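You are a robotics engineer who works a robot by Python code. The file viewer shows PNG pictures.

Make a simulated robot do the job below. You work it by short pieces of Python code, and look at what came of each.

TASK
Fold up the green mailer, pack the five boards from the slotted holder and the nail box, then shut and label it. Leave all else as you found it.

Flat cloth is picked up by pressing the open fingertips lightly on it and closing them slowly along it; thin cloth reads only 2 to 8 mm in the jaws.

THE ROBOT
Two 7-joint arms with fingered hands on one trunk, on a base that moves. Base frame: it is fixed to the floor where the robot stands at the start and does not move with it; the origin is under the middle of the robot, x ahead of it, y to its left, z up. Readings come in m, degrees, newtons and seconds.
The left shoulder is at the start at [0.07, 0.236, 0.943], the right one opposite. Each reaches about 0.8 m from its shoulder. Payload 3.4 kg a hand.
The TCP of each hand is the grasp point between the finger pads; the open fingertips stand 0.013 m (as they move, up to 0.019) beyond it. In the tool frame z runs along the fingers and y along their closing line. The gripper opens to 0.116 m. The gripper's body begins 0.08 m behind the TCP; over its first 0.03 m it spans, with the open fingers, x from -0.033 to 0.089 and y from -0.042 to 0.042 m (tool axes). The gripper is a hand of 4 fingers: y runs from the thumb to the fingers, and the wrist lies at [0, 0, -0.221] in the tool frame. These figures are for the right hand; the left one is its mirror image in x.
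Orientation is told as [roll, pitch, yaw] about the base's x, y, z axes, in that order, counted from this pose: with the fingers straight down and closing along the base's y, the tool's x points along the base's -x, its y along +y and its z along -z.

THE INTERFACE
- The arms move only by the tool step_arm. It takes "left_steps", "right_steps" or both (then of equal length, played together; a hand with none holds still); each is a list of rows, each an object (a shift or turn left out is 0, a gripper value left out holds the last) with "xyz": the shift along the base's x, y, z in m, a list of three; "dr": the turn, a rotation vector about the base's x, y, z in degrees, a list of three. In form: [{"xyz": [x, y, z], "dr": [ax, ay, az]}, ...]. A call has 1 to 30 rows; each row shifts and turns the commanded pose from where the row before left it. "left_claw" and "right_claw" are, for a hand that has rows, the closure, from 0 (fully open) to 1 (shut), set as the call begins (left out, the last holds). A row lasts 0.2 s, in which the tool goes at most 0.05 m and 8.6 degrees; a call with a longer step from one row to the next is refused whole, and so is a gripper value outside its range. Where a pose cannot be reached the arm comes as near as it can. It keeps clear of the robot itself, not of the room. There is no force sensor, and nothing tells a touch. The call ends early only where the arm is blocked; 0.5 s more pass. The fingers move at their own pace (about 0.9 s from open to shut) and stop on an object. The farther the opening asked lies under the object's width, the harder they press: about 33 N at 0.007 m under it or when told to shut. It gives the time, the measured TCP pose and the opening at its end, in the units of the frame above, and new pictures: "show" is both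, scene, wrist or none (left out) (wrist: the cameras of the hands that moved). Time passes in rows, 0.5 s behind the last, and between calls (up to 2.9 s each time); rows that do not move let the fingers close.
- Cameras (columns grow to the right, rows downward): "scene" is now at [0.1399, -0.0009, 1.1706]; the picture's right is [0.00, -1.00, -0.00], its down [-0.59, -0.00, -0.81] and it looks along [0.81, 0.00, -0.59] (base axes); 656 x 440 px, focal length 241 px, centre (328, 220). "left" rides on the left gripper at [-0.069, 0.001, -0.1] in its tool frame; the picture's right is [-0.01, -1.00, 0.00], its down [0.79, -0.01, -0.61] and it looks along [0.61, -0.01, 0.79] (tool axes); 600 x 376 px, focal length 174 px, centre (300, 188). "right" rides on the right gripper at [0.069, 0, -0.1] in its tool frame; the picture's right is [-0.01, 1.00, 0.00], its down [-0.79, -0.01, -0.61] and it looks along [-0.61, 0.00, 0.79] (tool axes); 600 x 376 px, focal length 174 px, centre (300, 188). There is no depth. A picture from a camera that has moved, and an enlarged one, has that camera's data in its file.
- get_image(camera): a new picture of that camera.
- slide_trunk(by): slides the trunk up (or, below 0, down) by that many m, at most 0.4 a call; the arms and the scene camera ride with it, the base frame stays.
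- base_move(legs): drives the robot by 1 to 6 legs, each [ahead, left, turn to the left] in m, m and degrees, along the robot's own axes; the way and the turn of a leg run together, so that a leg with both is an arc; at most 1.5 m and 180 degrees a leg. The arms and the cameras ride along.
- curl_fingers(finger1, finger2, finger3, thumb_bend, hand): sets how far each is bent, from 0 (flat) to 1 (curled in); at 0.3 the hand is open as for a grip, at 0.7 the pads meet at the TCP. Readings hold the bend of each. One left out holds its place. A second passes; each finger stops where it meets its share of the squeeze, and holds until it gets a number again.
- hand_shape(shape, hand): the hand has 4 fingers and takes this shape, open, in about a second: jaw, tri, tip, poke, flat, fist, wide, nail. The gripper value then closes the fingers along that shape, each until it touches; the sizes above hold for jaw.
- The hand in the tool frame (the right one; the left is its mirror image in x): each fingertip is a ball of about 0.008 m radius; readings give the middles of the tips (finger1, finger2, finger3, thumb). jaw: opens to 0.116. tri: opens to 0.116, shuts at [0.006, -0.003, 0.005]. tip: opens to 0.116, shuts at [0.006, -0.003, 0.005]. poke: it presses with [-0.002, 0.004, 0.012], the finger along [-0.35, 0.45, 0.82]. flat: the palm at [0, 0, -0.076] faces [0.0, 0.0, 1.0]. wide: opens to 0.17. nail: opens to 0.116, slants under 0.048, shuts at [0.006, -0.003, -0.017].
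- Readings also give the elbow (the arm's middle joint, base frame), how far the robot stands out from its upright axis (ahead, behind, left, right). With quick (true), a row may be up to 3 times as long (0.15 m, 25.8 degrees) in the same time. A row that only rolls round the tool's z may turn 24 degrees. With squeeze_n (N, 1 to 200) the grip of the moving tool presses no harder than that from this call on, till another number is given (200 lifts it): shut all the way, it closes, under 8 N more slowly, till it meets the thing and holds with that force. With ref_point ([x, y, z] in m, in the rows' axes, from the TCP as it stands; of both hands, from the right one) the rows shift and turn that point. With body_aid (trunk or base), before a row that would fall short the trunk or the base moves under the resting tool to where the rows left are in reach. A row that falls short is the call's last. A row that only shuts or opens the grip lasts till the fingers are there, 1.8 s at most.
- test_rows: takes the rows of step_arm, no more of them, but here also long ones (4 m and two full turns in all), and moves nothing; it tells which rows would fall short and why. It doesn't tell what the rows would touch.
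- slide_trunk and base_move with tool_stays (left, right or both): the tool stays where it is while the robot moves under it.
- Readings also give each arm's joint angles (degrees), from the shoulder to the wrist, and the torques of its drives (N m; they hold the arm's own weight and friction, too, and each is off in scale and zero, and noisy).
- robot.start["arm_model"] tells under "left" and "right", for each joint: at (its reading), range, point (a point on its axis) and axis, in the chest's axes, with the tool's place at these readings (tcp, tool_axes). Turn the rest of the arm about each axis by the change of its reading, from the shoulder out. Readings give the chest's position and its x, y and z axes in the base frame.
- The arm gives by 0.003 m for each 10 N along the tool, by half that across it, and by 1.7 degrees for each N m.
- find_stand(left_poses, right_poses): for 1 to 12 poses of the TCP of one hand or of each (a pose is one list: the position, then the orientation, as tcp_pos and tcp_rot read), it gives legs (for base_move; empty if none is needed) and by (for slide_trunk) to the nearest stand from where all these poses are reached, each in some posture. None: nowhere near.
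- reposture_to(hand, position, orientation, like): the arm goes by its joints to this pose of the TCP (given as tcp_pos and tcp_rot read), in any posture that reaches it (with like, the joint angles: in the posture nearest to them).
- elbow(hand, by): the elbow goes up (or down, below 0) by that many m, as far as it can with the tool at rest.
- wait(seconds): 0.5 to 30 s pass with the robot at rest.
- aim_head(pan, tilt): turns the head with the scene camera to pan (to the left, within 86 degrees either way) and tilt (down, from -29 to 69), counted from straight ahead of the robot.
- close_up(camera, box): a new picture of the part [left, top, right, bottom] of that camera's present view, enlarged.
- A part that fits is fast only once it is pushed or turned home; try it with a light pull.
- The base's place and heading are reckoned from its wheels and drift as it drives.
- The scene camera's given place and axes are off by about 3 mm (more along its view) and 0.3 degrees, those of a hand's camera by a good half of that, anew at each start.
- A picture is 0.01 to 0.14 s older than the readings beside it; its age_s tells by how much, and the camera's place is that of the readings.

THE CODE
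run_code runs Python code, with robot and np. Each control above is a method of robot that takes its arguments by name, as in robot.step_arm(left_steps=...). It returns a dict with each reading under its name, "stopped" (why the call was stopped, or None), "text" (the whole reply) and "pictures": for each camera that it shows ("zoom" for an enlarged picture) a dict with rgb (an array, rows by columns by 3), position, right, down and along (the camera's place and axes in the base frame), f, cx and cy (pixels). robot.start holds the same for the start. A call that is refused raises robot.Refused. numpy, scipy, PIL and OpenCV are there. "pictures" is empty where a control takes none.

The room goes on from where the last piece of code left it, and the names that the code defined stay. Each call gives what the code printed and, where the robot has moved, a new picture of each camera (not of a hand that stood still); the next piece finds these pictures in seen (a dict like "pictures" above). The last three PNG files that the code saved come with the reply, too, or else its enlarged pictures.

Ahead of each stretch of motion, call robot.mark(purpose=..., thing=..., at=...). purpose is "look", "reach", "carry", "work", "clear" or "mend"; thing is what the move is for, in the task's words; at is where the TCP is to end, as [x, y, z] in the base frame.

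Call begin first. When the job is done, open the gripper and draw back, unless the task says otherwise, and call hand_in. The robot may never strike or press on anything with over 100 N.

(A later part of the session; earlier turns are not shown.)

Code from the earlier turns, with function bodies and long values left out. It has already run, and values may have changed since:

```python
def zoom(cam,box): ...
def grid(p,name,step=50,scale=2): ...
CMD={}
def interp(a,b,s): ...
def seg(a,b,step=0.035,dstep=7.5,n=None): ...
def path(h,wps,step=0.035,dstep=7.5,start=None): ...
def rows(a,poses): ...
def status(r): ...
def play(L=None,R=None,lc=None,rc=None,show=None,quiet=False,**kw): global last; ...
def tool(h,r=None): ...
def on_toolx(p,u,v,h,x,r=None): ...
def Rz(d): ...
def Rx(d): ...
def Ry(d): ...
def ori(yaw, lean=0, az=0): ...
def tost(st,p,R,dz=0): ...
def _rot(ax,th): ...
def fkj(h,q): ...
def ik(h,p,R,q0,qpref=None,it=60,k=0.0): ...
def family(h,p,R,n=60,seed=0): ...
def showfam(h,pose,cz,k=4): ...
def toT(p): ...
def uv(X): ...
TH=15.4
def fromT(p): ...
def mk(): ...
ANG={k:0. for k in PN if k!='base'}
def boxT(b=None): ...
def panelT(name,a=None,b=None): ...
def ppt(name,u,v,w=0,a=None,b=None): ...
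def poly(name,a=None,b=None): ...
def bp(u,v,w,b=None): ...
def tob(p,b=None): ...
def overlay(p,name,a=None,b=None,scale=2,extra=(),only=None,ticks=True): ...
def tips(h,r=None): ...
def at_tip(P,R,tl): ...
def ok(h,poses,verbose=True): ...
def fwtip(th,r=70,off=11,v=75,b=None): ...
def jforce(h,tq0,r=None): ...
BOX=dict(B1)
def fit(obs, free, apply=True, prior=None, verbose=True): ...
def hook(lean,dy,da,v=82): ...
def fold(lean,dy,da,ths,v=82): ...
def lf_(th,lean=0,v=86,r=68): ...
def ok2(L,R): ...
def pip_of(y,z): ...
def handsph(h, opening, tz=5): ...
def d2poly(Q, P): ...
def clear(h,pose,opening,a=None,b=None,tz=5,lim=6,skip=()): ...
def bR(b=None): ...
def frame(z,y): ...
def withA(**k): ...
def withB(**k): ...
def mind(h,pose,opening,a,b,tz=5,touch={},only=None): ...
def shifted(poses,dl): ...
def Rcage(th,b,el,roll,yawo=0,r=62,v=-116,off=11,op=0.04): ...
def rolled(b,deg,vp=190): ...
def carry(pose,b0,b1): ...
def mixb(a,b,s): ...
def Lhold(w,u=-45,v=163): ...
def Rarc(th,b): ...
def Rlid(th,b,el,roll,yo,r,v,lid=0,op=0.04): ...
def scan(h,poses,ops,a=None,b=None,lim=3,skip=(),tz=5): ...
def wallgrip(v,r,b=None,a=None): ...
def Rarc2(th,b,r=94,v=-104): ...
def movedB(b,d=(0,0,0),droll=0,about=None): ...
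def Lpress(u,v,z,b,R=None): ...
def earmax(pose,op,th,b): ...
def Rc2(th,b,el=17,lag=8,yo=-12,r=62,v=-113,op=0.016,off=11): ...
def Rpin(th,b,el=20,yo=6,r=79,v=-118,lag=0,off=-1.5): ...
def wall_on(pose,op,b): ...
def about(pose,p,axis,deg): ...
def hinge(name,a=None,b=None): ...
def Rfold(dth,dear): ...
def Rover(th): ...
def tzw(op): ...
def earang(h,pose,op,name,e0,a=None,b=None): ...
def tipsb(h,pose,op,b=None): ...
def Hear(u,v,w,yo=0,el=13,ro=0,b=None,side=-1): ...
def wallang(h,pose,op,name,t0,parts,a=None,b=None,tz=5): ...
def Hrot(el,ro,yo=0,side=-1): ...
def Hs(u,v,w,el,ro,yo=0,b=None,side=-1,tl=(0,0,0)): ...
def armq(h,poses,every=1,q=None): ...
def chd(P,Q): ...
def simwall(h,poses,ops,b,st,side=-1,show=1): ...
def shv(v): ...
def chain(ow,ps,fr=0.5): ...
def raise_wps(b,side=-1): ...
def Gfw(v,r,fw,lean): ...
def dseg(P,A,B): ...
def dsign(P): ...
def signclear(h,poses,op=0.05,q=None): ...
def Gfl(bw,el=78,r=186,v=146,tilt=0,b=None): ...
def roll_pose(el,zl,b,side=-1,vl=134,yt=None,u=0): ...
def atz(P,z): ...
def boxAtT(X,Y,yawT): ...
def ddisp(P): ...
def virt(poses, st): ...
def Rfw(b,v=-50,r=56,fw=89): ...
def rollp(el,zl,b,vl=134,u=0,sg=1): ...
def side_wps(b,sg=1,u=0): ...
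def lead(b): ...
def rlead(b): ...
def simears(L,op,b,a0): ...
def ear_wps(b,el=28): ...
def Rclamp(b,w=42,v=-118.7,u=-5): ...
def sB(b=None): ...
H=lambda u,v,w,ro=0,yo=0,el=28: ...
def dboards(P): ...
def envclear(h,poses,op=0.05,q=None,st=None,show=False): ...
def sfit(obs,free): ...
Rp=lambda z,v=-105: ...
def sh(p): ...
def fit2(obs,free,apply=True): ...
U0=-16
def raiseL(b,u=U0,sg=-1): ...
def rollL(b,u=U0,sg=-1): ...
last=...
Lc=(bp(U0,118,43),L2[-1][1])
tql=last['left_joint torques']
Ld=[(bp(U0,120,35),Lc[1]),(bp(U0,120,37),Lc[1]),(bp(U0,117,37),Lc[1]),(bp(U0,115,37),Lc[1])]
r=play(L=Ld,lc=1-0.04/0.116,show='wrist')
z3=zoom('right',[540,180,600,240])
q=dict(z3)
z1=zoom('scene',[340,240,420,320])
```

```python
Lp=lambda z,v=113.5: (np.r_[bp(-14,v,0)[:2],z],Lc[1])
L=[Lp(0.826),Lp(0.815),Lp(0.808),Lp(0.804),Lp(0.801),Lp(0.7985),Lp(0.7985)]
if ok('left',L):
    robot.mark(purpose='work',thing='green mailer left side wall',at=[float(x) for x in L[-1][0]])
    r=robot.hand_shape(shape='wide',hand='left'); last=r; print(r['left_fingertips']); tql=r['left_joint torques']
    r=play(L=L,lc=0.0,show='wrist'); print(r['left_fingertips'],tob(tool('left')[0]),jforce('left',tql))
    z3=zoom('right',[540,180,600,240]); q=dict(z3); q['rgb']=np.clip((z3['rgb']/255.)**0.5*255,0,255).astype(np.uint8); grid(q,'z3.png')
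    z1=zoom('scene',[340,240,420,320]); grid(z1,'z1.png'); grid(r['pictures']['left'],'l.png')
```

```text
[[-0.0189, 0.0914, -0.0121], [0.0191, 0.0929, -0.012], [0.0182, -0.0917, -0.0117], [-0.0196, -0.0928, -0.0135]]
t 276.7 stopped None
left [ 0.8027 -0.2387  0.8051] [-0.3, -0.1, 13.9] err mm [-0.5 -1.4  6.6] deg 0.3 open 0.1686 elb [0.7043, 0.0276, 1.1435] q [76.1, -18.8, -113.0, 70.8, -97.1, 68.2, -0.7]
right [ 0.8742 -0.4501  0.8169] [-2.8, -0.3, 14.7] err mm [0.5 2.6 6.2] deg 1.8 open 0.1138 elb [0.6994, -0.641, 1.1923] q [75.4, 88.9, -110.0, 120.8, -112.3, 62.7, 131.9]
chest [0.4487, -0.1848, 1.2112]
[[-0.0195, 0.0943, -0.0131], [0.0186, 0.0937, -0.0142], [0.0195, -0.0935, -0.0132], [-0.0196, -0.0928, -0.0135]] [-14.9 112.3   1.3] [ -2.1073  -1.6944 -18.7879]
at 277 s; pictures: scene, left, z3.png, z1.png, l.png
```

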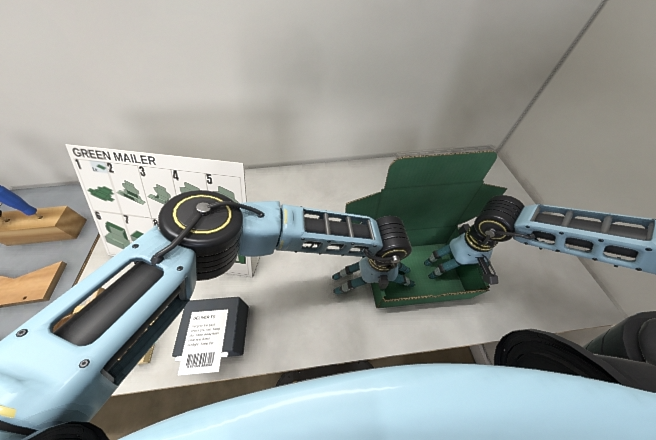

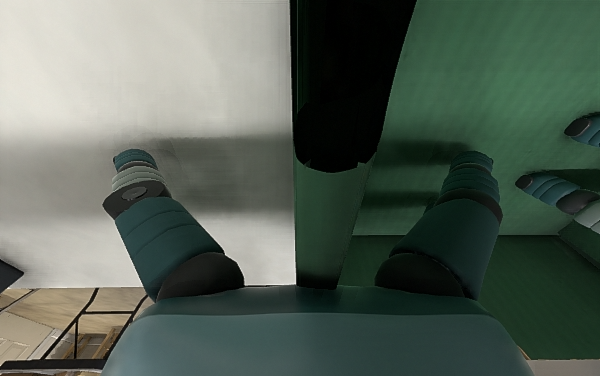

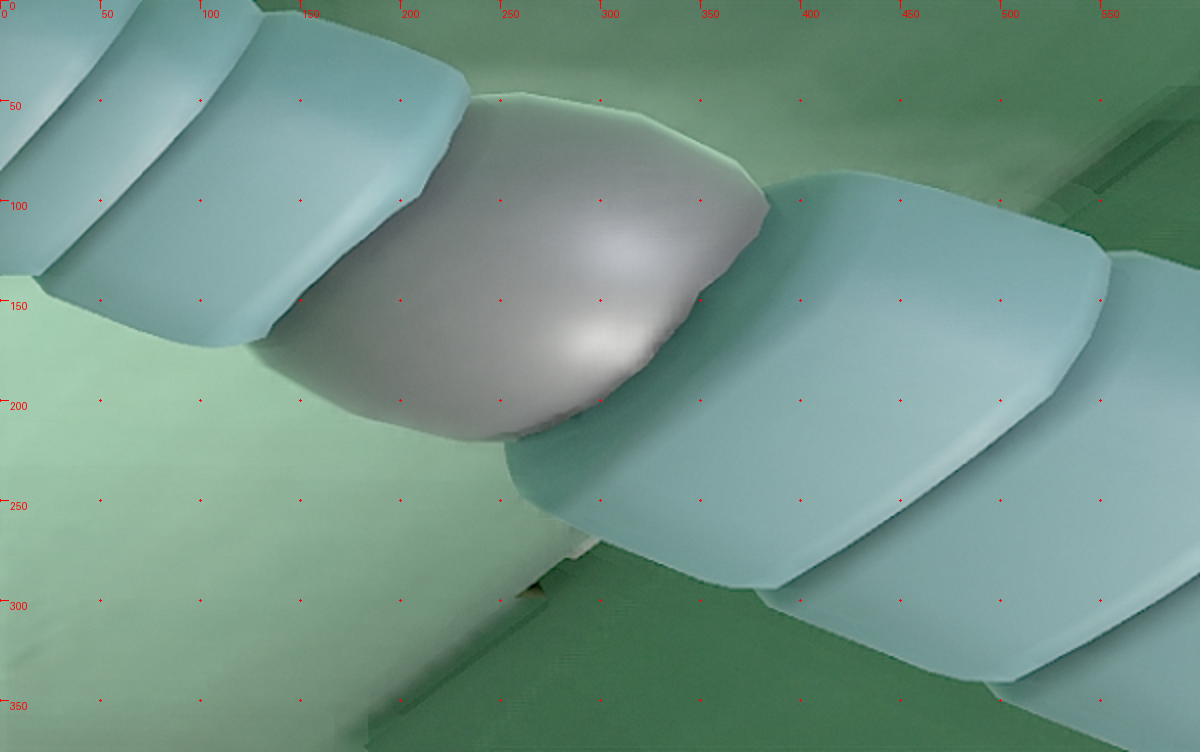

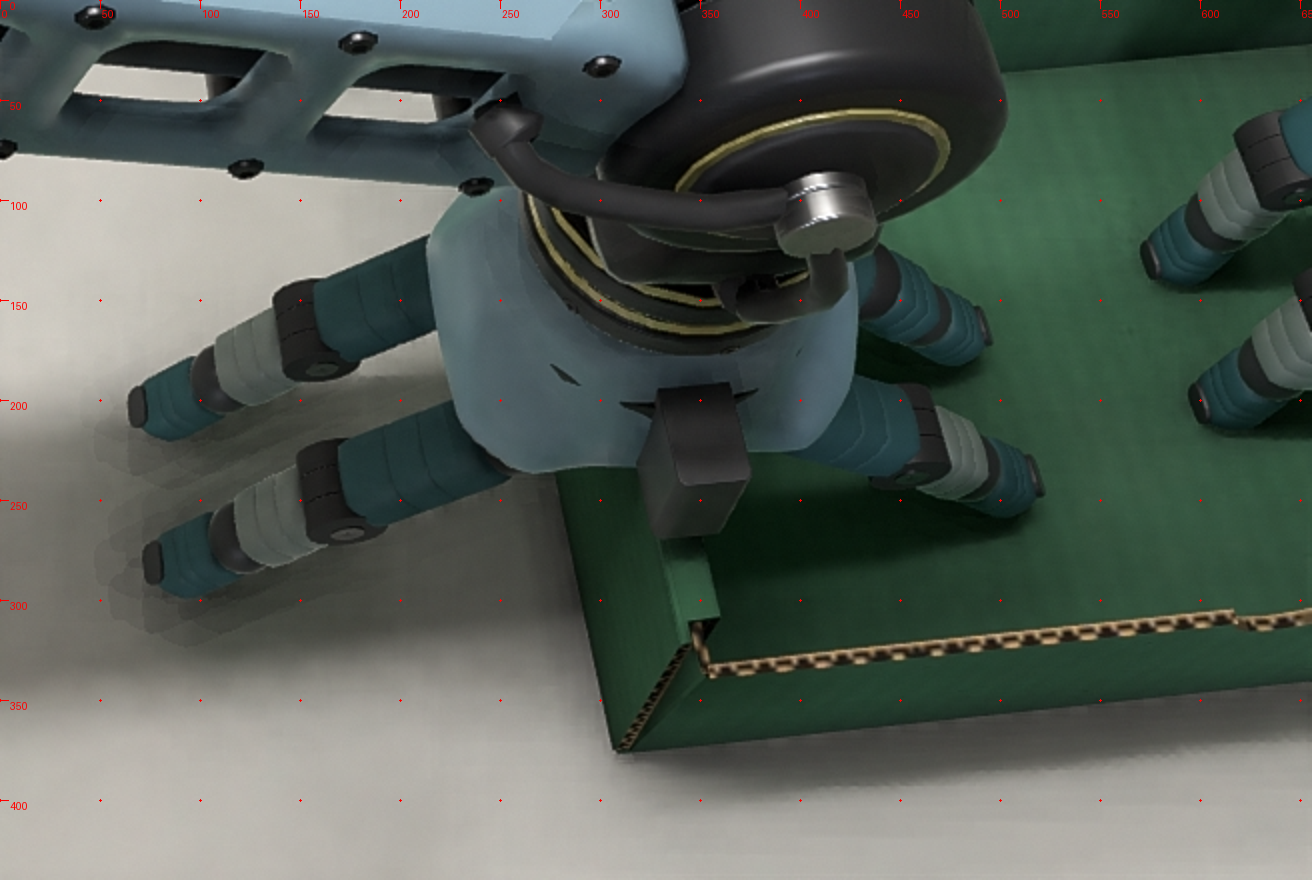

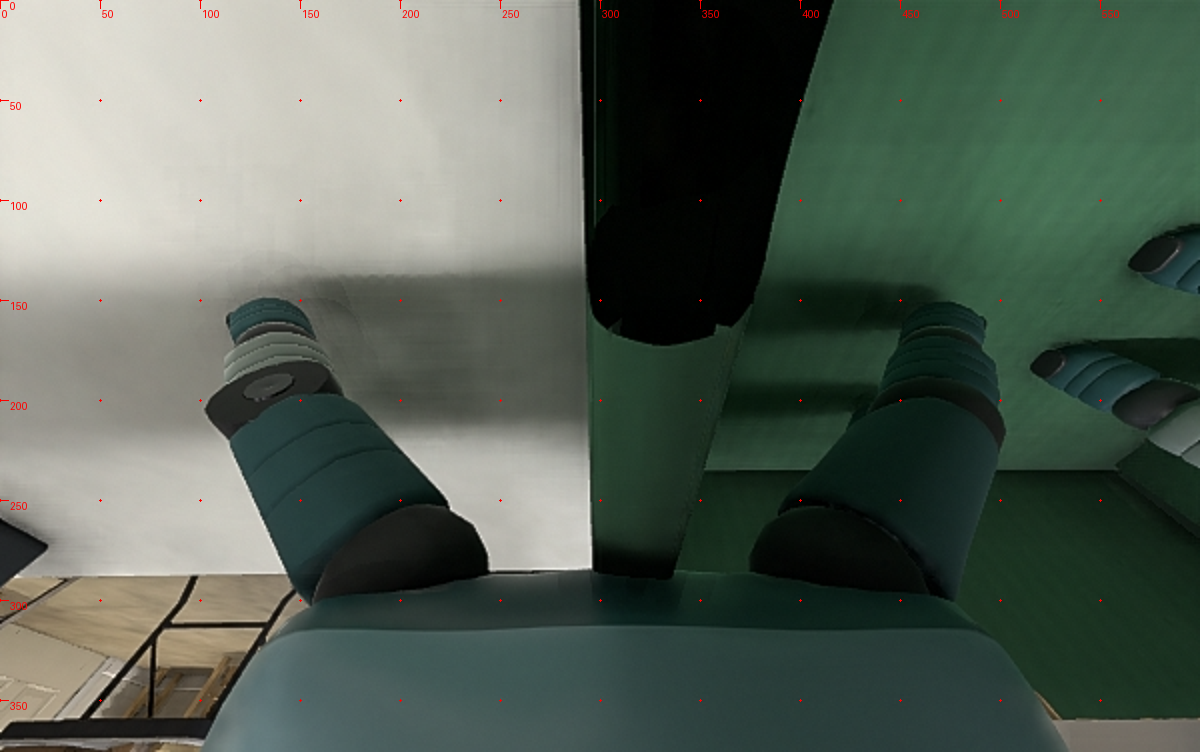

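```python
P=CMD['left']; cpt=P[0]+P[1]@np.array([0,-0.0056,-0.080])
P2=about(P,cpt,bR()[:,0],2.5); P2=(P2[0]-[0,0,0.0035],P2[1])
L=seg(P,P2,n=3)+[P2]
if ok('left',L):
    r=play(L=L,show='wrist'); print(np.round(tips('left')[:,2],4),tob(tool('left')[0]),jforce('left',tql))
    z3=zoom('right',[540,180,600,240]); q=dict(z3); q['rgb']=np.clip((z3['rgb']/255.)**0.5*255,0,255).astype(np.uint8); grid(q,'z3.png')
    pr=robot.get_image(camera='right')['pictures']['right']; grid(pr,'r.png')
```

```text
t 277.7 stopped None
left [ 0.8028 -0.2353  0.8045] [2.0, 0.0, 14.1] err mm [ 0.4 -1.3  9.2] deg 0.5 open 0.1686 elb [0.7025, 0.0227, 1.1352] q [74.9, -19.9, -112.2, 68.8, -97.8, 71.4, -1.4]
right [ 0.8741 -0.4503  0.8173] [-2.9, -0.3, 14.5] err mm [0.4 2.4 6.6] deg 1.6 open 0.1143 elb [0.7012, -0.6406, 1.1946] q [75.4, 89.0, -109.9, 120.8, -112.3, 62.7, 132.0]
chest [0.4474, -0.1858, 1.2116]
[0.8209 0.822  0.8144 0.8148] [-13.9 115.6   0.7] [ -3.3734  -3.6056 -27.9826]
at 278 s; pictures: scene, left, z3.png, r.png
```

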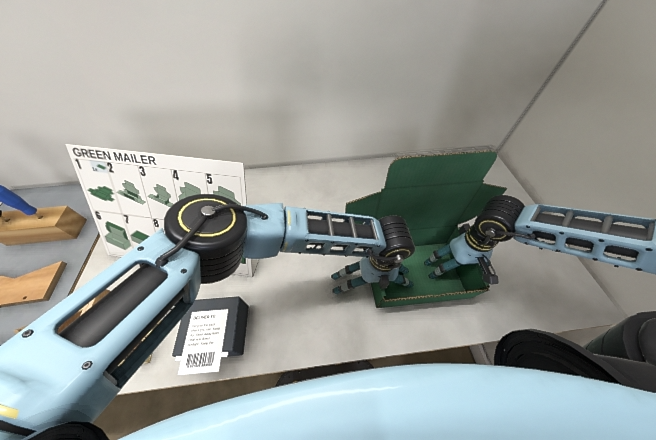

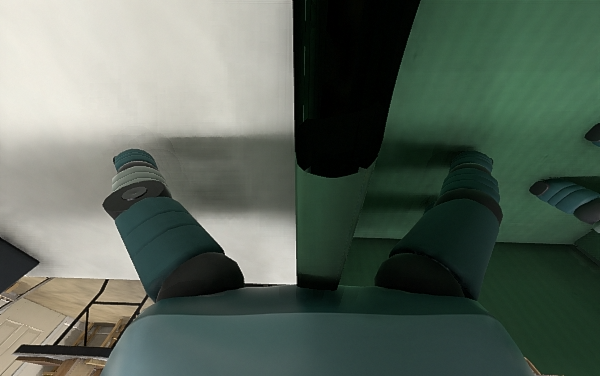

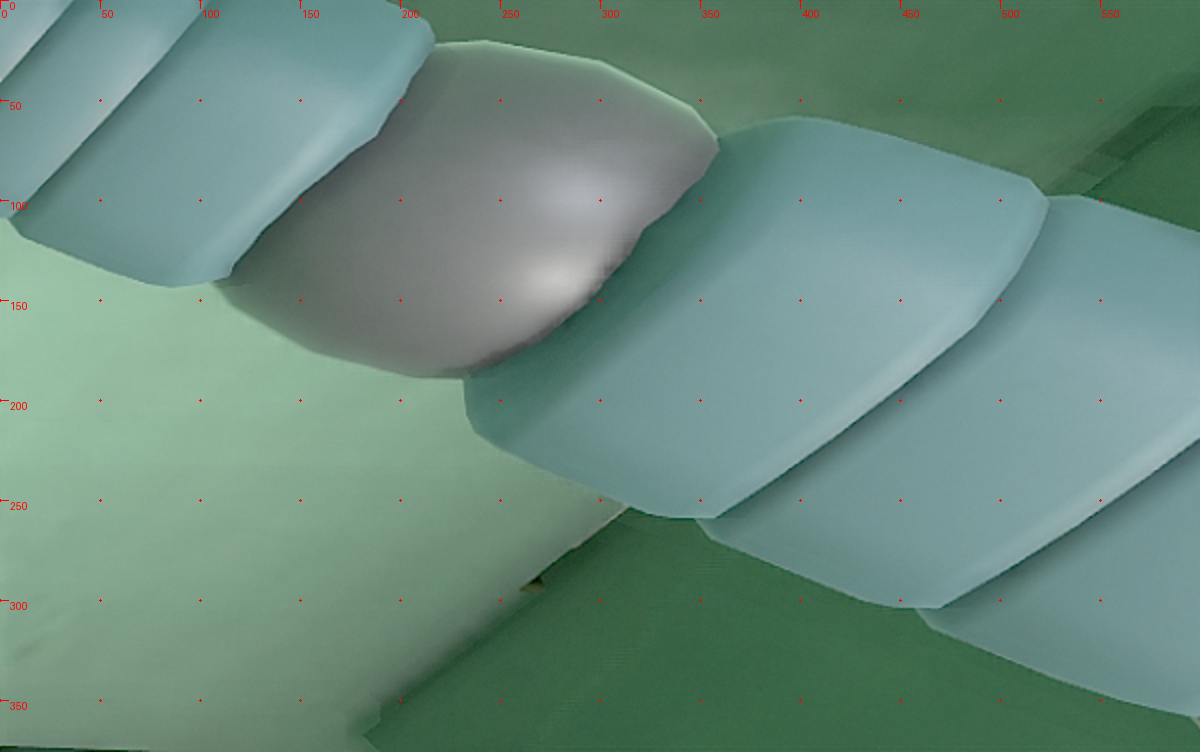

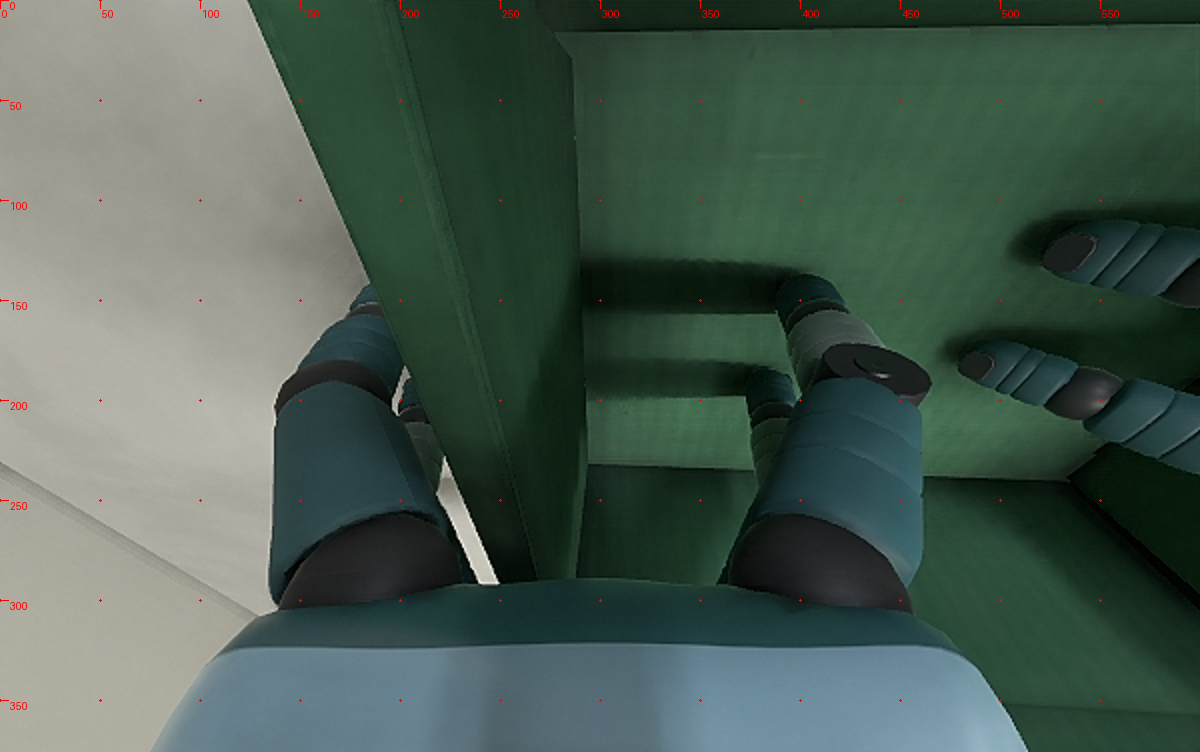

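```python
P=CMD['left']; P2=(P[0]-[0,0,0.004]+bR()[:,1]*0.0015,P[1])
L=seg(P,P2,n=2)+[P2]
if ok('left',L):
    r=play(L=L); print(np.round(tips('left')[:,2],4),tob(tool('left')[0]),jforce('left',tql))
    z3=zoom('right',[540,180,600,240]); q=dict(z3); q['rgb']=np.clip((z3['rgb']/255.)**0.5*255,0,255).astype(np.uint8); grid(q,'z3.png')
```

```text
t 278.5 stopped None
left [ 0.8025 -0.2342  0.8026] [2.0, 0.1, 14.1] err mm [ 0.5 -1.7 11.3] deg 0.5 open 0.1686 elb [0.7039, 0.0221, 1.1379] q [74.8, -19.7, -112.3, 68.8, -97.8, 71.4, -1.5]
right [ 0.8736 -0.4501  0.8162] [-2.8, -0.6, 14.4] err mm [-0.1  2.6  5.5] deg 1.8 open 0.1142 elb [0.6979, -0.6363, 1.1953] q [75.4, 89.1, -110.0, 120.9, -112.6, 62.5, 132.3]
chest [0.4454, -0.186, 1.2115]
[0.8189 0.8201 0.8126 0.8128] [-14.  116.7  -1.2] [ -4.0855  -2.8293 -37.8494]
at 279 s; pictures: scene, z3.png
```

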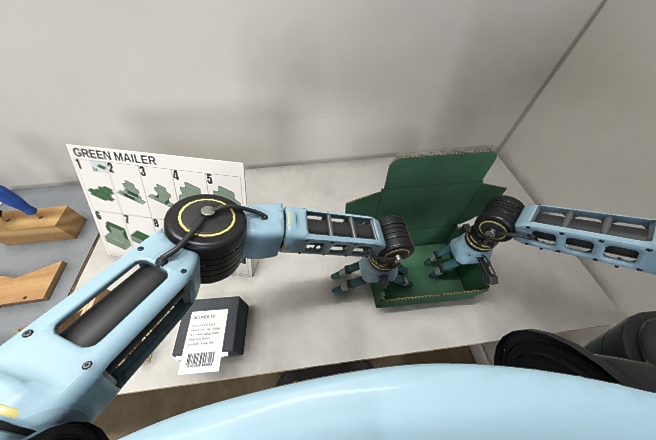

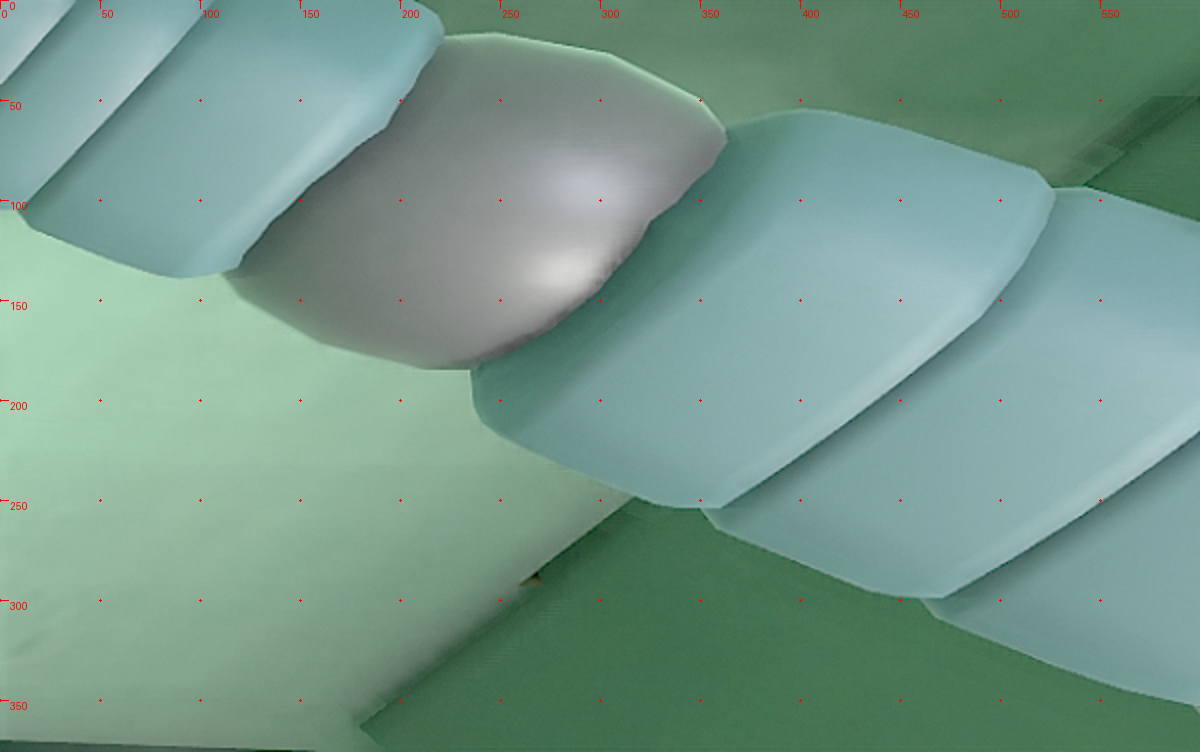

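```python
z1=zoom('scene',[340,200,520,320]); overlay(sh(z1),'z1.png',a=withA(owL=90,roL=90,iwL=90),only=['fw','lid','bw','flL'])
bN=boxAtT(0.70,-0.40,0)
print(toT([BOX['x'],BOX['y'],0]))
```

```text
[ 0.7226 -0.5559  0.    ]
at 279 s; pictures: z1.png
```

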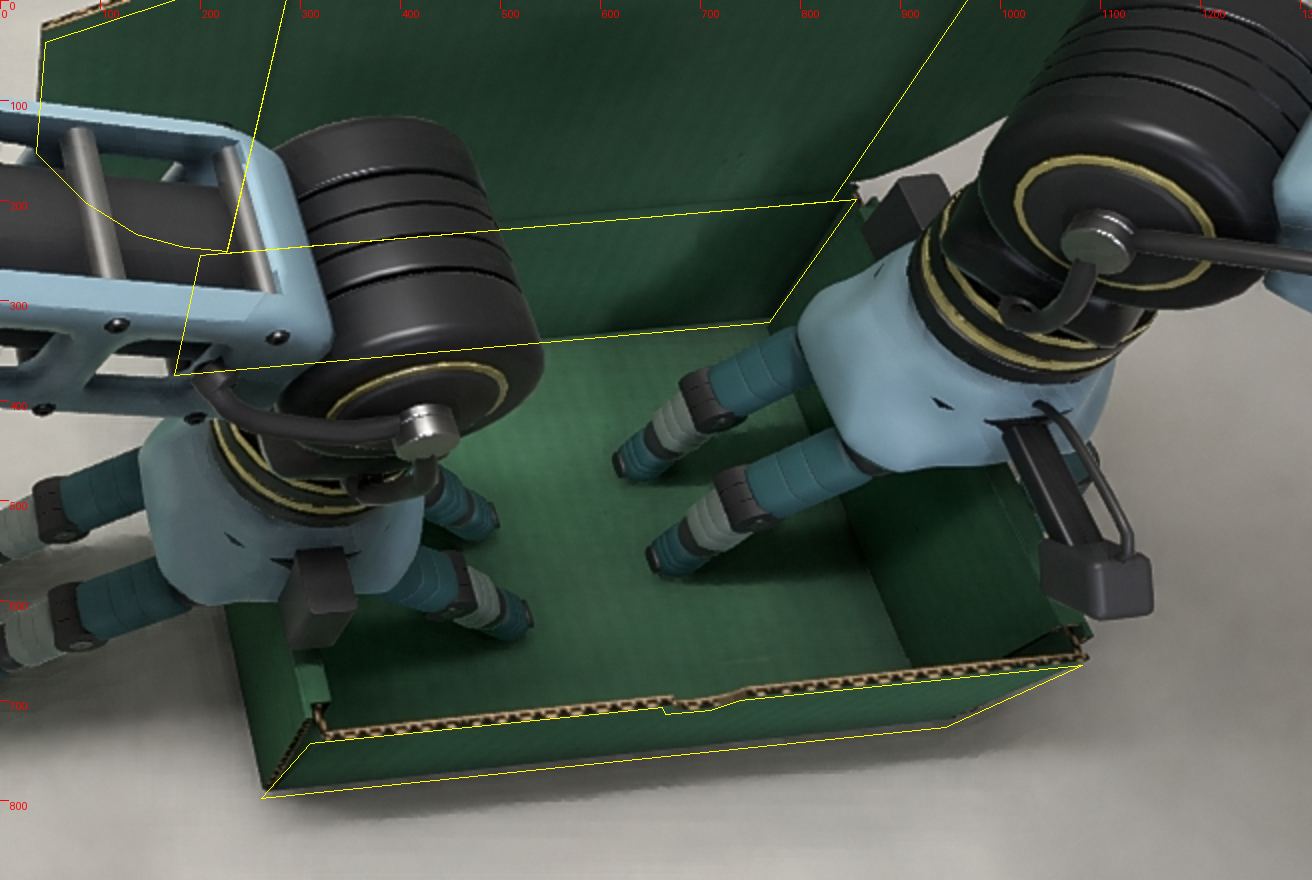

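```python
z2=zoom('scene',[440,270,480,300]); q=dict(z2); q['rgb']=np.clip((z2['rgb']/255.)**0.7*255,0,255).astype(np.uint8); grid(q,'z2.png')
z3=zoom('right',[250,20,340,130]); q=dict(z3); q['rgb']=np.clip((z3['rgb']/255.)**0.6*255,0,255).astype(np.uint8); grid(q,'z3.png')
z4=zoom('right',[250,130,340,240]); q=dict(z4); q['rgb']=np.clip((z4['rgb']/255.)**0.6*255,0,255).astype(np.uint8); grid(q,'z4.png')
```

```text
at 279 s; pictures: z2.png, z3.png, z4.png
```

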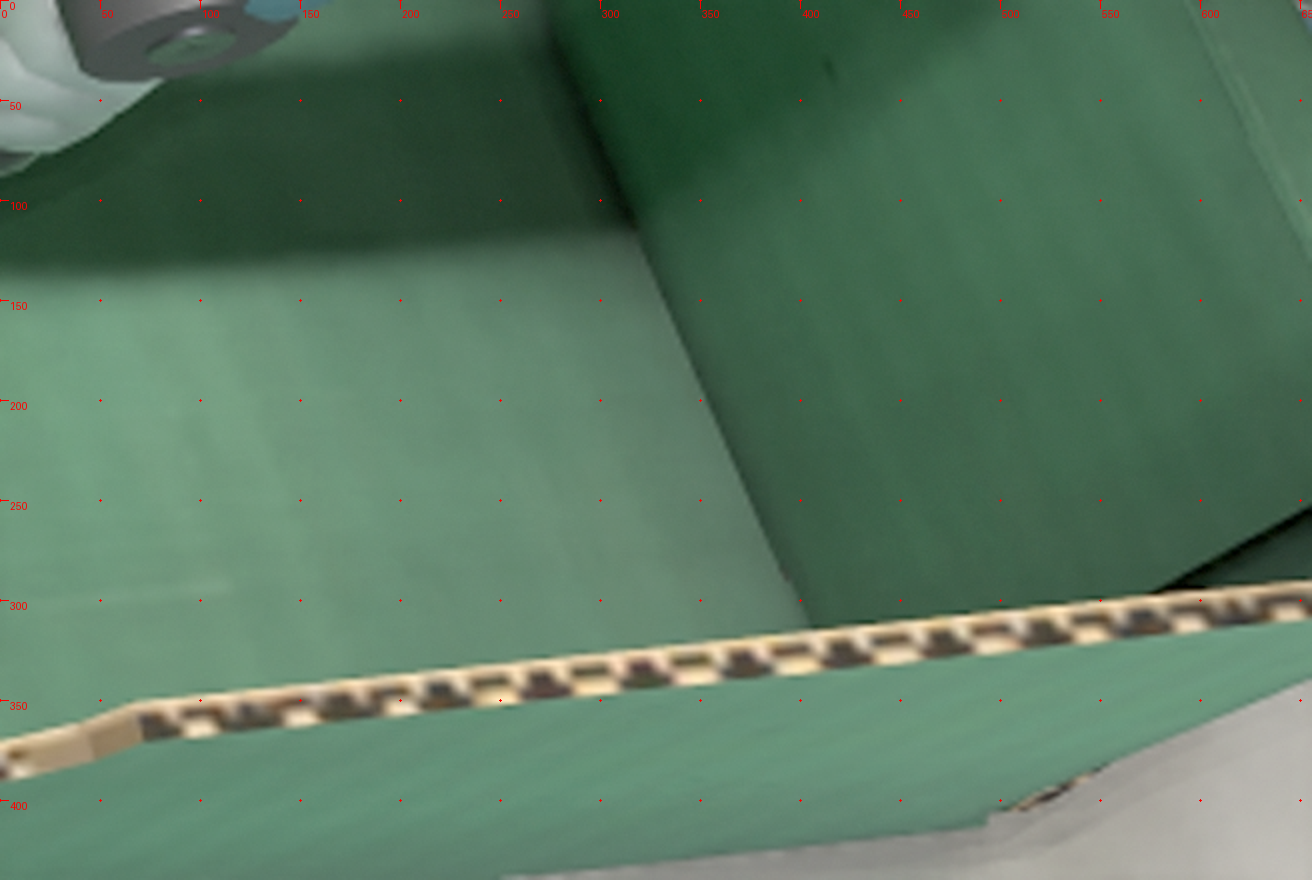

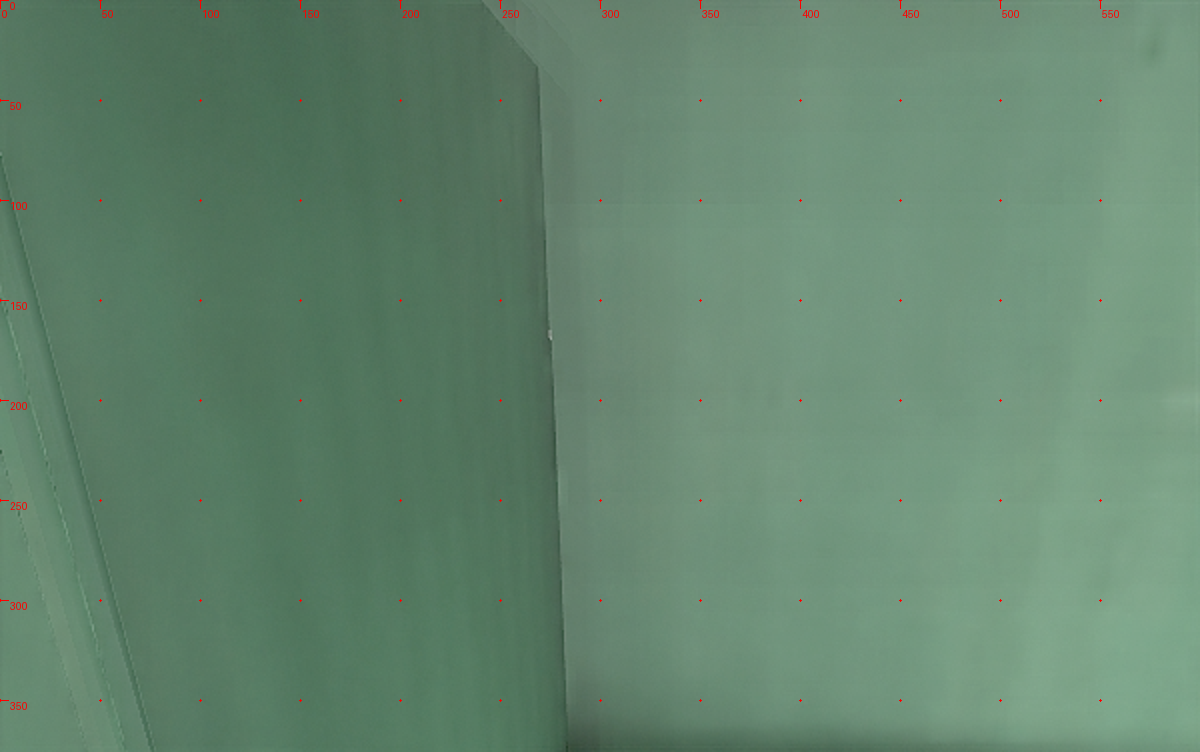

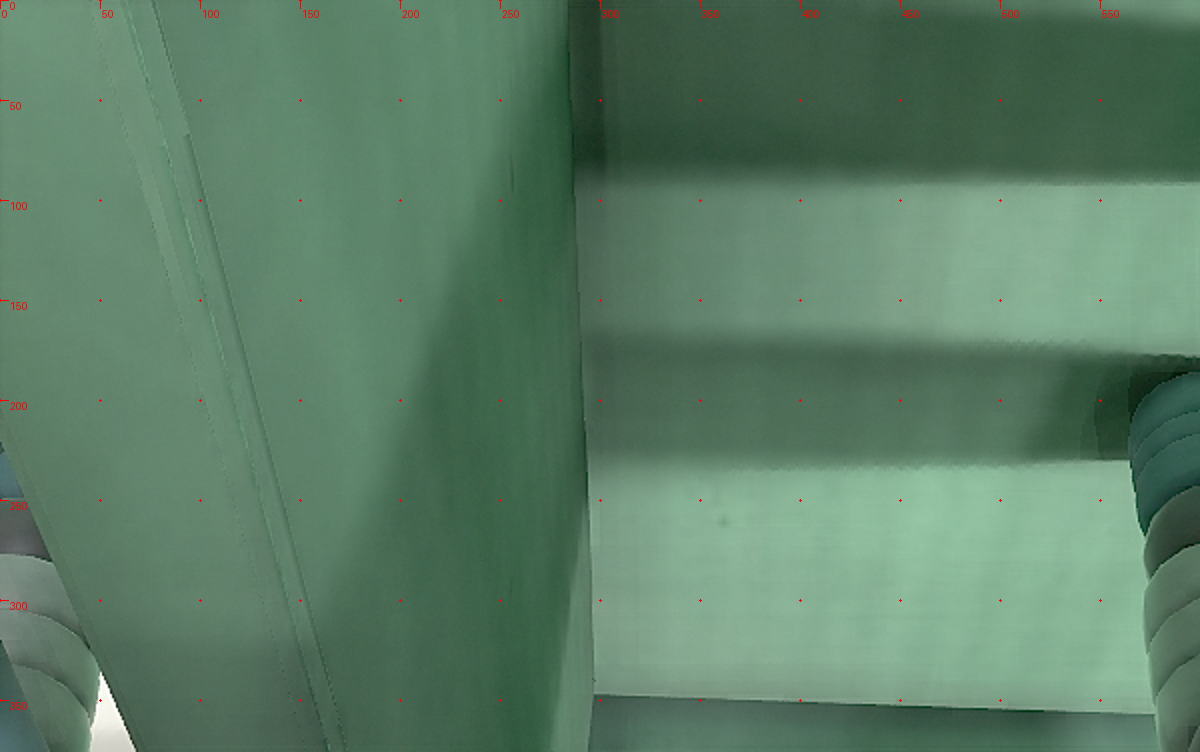

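```python
z1s=sh(z1); ANG.update(owL=90,roL=90,iwL=90,feL=90,beL=90)
fit2([(z1s,'fw',-161.5,119.5,327,735,-1.5),(z1s,'fw',-161.5,-119.5,1087,658,-1.5),(z1s,'fw',-161.5,12,672,698,-1.5),(z1s,'base',-80,123,265,788,-3),(z1s,'bw',162,-119.5,856,188,-1.5),(z1s,'base',79,-113,762,323)],['x','y','yaw','fw','bw'])
print(tob(tool('left')[0]),tob(tool('right')[0]))
P=CMD['left']; L0=atz(P,0.8015); R0_=CMD['right']
L=[atz(P,0.797),L0]; R=[R0_,R0_]
for s in np.linspace(0,1,8)[1:]:
    s=s*s*(3-2*s); bm=mixb(BOX,bN,s); L.append(carry(L0,BOX,bm)); R.append(carry(R0_,BOX,bm))
print(ok2(L,R),envclear('left',L,0.17).min(0)); armq('right',R,4);
```

```text
{'x': 0.8477, 'y': -0.3474, 'yaw': 14.0, 'fw': 86.9, 'bw': 86.0} res [1.5 1.3 0.4 2.4 1.7 1.4]
[-16.4 120.7  -1.2] [   0.3 -106.    12.4]
True [0.0705 0.0514 0.1722 0.    ]
0 [  75.   87. -111.  119. -114.   63.  133.] e0.000 elbT [ 0.51  -0.799  1.192] wrT [ 0.723 -0.651  1.031]
4 [  74.   80. -111.  125. -118.   66.  147.] e0.000 elbT [ 0.542 -0.79   1.182] wrT [ 0.714 -0.588  1.031]
8 [  72.   63. -110.  129. -122.   73.  166.] e0.000 elbT [ 0.609 -0.753  1.158] wrT [ 0.7   -0.491  1.031]
at 279 s; pictures: scene
```

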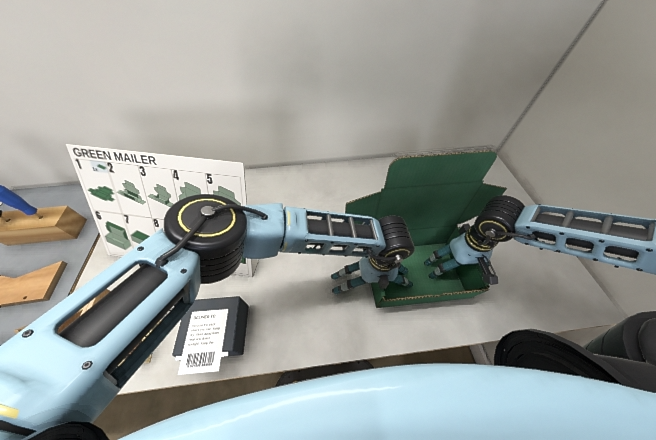

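```python
Rup=[(bp(0,-118,50,bN),bR(bN)@ori(6)),(bp(0,-122,112,bN),bR(bN)@ori(12,4,-90)),(bp(-10,-260,140,bN),bR(bN)@ori(30,15,-90))]
if ok2(L,R+Rup):
    robot.mark(purpose='carry',thing='green mailer',at=[float(x) for x in L[-1][0]])
    r=play(L=L,R=R,show='both'); BOX.update(bN)
    z3=zoom('right',[520,170,600,250]); q=dict(z3); q['rgb']=np.clip((z3['rgb']/255.)**0.5*255,0,255).astype(np.uint8); grid(q,'z3.png')
    overlay(sh(r['pictures']['scene']),'o.png',only=['fw','lid','bw','flL'])
```

```text
t 280.9 stopped None
left [ 0.7328 -0.086   0.8011] [2.1, 0.2, 15.5] err mm [ 0.1  0.  -0.4] deg 0.5 open 0.1686 elb [0.6847, 0.175, 1.1609] q [82.1, 11.7, -118.8, 108.9, -108.3, 66.4, 10.4]
right [ 0.8134 -0.3028  0.8168] [-3.0, 0.2, 15.6] err mm [3.7 1.6 6.1] deg 1.5 open 0.1151 elb [0.786, -0.5683, 1.1575] q [71.4, 64.4, -108.5, 129.7, -121.1, 72.3, 165.3]
chest [0.449, -0.1866, 1.2142]
at 281 s; pictures: scene, right, left, z3.png, o.png
```

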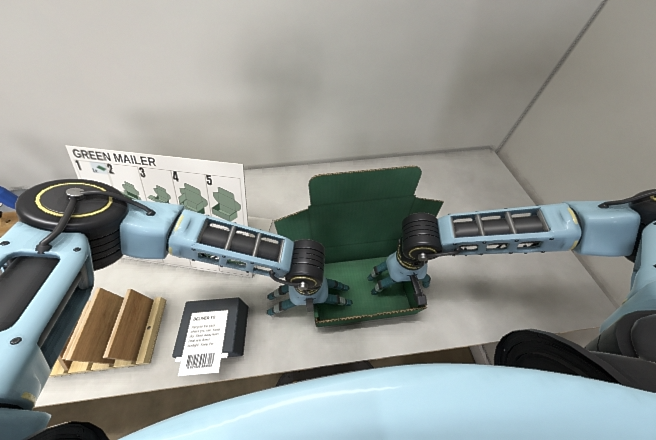

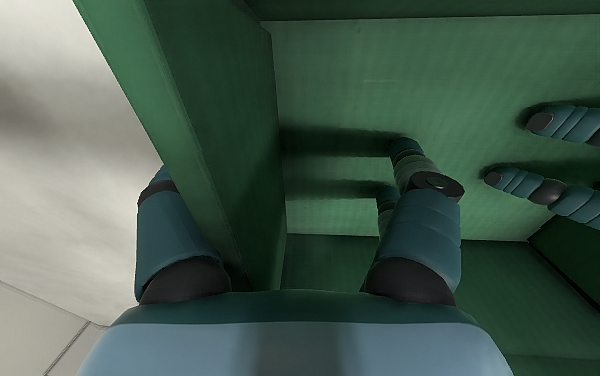

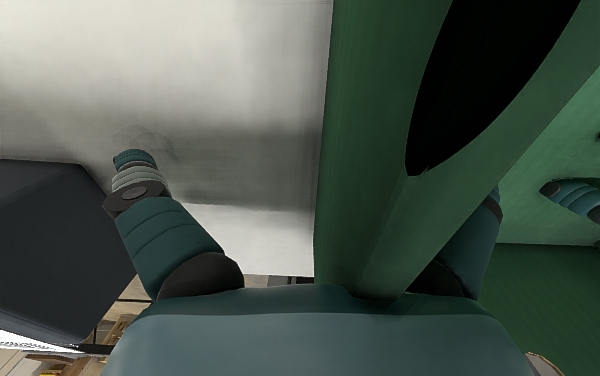

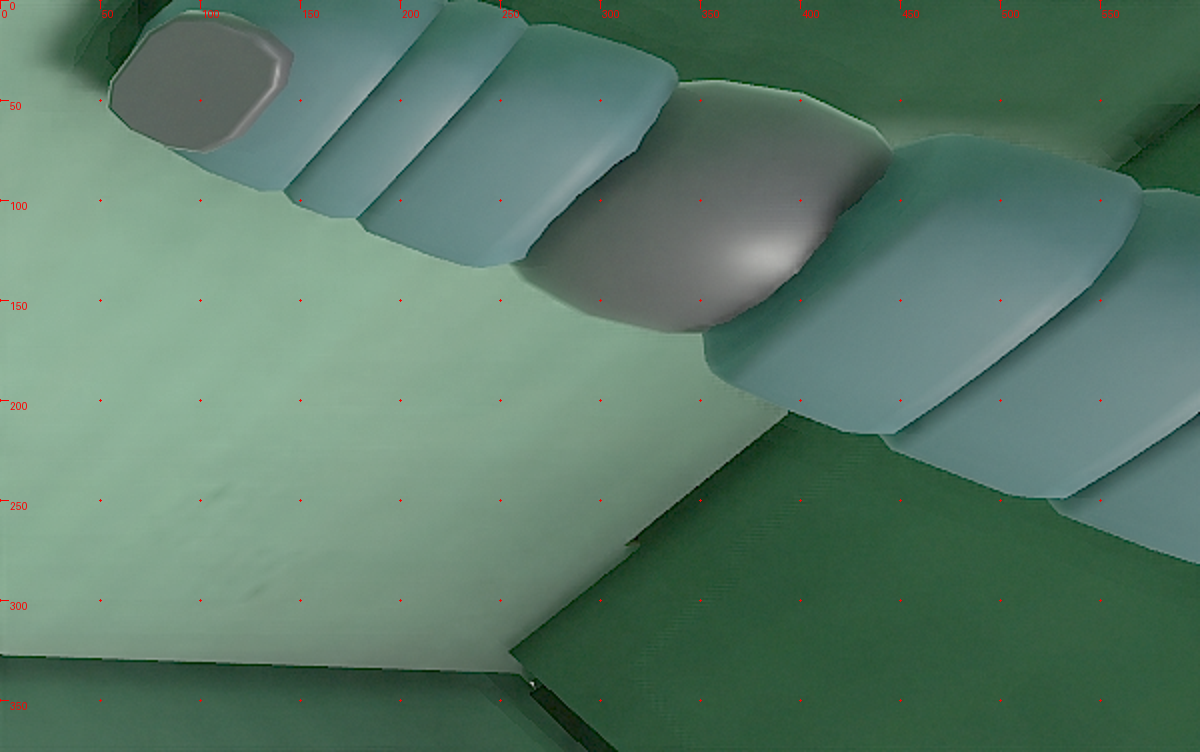

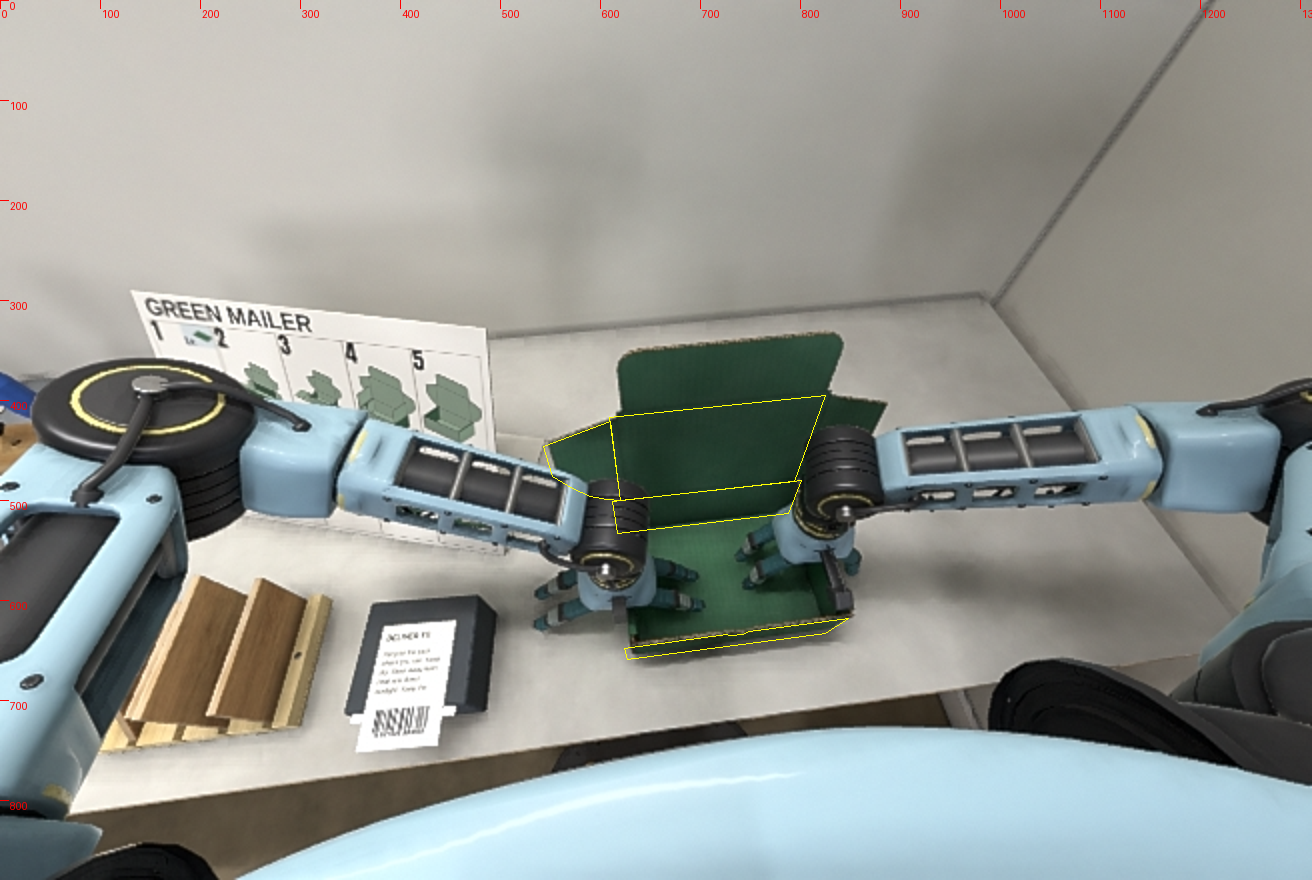

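```python
def Tp(X,Y,z,yaw=0,lean=0,az=0): return (fromT([X,Y,z]),ori(TH+yaw,lean,TH+az))
Pl=CMD['left']; tl=toT(Pl[0])
L1=[Tp(tl[0],tl[1]-0.008,0.822),Tp(tl[0],tl[1]-0.012,0.85)]
R1=[(bp(0,-112,26),bR()@ori(3)),(bp(0,-122,52),bR()@ori(6))]
Lw=[Tp(0.672,tl[1]-0.008,0.915),Tp(0.66,-0.20,0.97),Tp(0.66,0.05,1.02),Tp(0.66,0.135,1.02)]
L2=path('left',Lw,0.045,start=L1[-1])
Rpark=Tp(0.70,-0.68,0.95,30,15,-90)
R2=path('right',[(bp(0,-126,112),bR()@ori(12,4,-90)),Rpark],0.035,start=R1[-1])
print(len(L2),len(R2),ok2(L1+L2,R1+R2)); scan('left',L1+L2[:6],0.10,b=withB(y=BOX['y']-0.006),lim=6); scan('right',R1+R2,0.116,b=withB(y=BOX['y']-0.006),lim=6)
print(envclear('left',L1+L2,0.05,show=3).min(0)); armq('right',R1+R2,4);
```

```text
['left hand would fall short: row 9, 10, 11, 12, 13 (row 9: joint 4 at its end (1 is at the shoulder); short by 0.021 m and 0.0 degrees; another posture of the arm reaches the last pose; with body_aid the robot looks for a place from which the rows are in reach)']
13 7 False
  left 0 base:f3tip+5,thtip+5
  right 0 owR:f3prox+5 roR:f3prox+5
0 [  84.   13. -117.  111. -107.   67.   10.] elb [ 0.71 -0.01  1.17] wr [ 0.68 -0.29  1.04] [0.114 0.099 0.174 0.   ]
3 [  93.   16. -107.  121.  -96.   74.   12.] elb [0.71 0.01 1.22] wr [ 0.67 -0.29  1.14] [0.148 0.12  0.215 0.   ]
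6 [ 101.   38. -105.  138.  -90.   78.    6.] elb [0.66 0.1  1.25] wr [ 0.66 -0.2   1.19] [0.145 0.082 0.23  0.   ]
9 [ 108.   73. -108.  143.  -87.   86.  -20.] elb [0.53 0.2  1.24] wr [ 0.66 -0.07  1.22] [0.165 0.097 0.124 0.028]
12 [ 113.  101. -105.  141.  -87.   98.  -52.] elb [0.41 0.21 1.2 ] wr [0.66 0.05 1.24] [0.208 0.125 0.067 0.   ]
14 [ 113.  109. -103.  130.  -90.  101.  -71.] elb [0.37 0.21 1.18] wr [0.66 0.14 1.24] [0.228 0.164 0.067 0.   ]
[0.114  0.0803 0.067  0.    ]
0 [  73.   69. -108.  132. -119.   70.  159.] e0.000 elbT [ 0.59  -0.771  1.169] wrT [ 0.7   -0.512  1.051]
4 [  84.   91. -101.  140. -100.   74.  127.] e0.000 elbT [ 0.5   -0.803  1.206] wrT [ 0.699 -0.581  1.142]
8 [ 87. 111. -98. 125. -80.  77.  75.] e0.000 elbT [ 0.406 -0.799  1.214] wrT [ 0.7   -0.737  1.163]
at 281 s; pictures: scene
```

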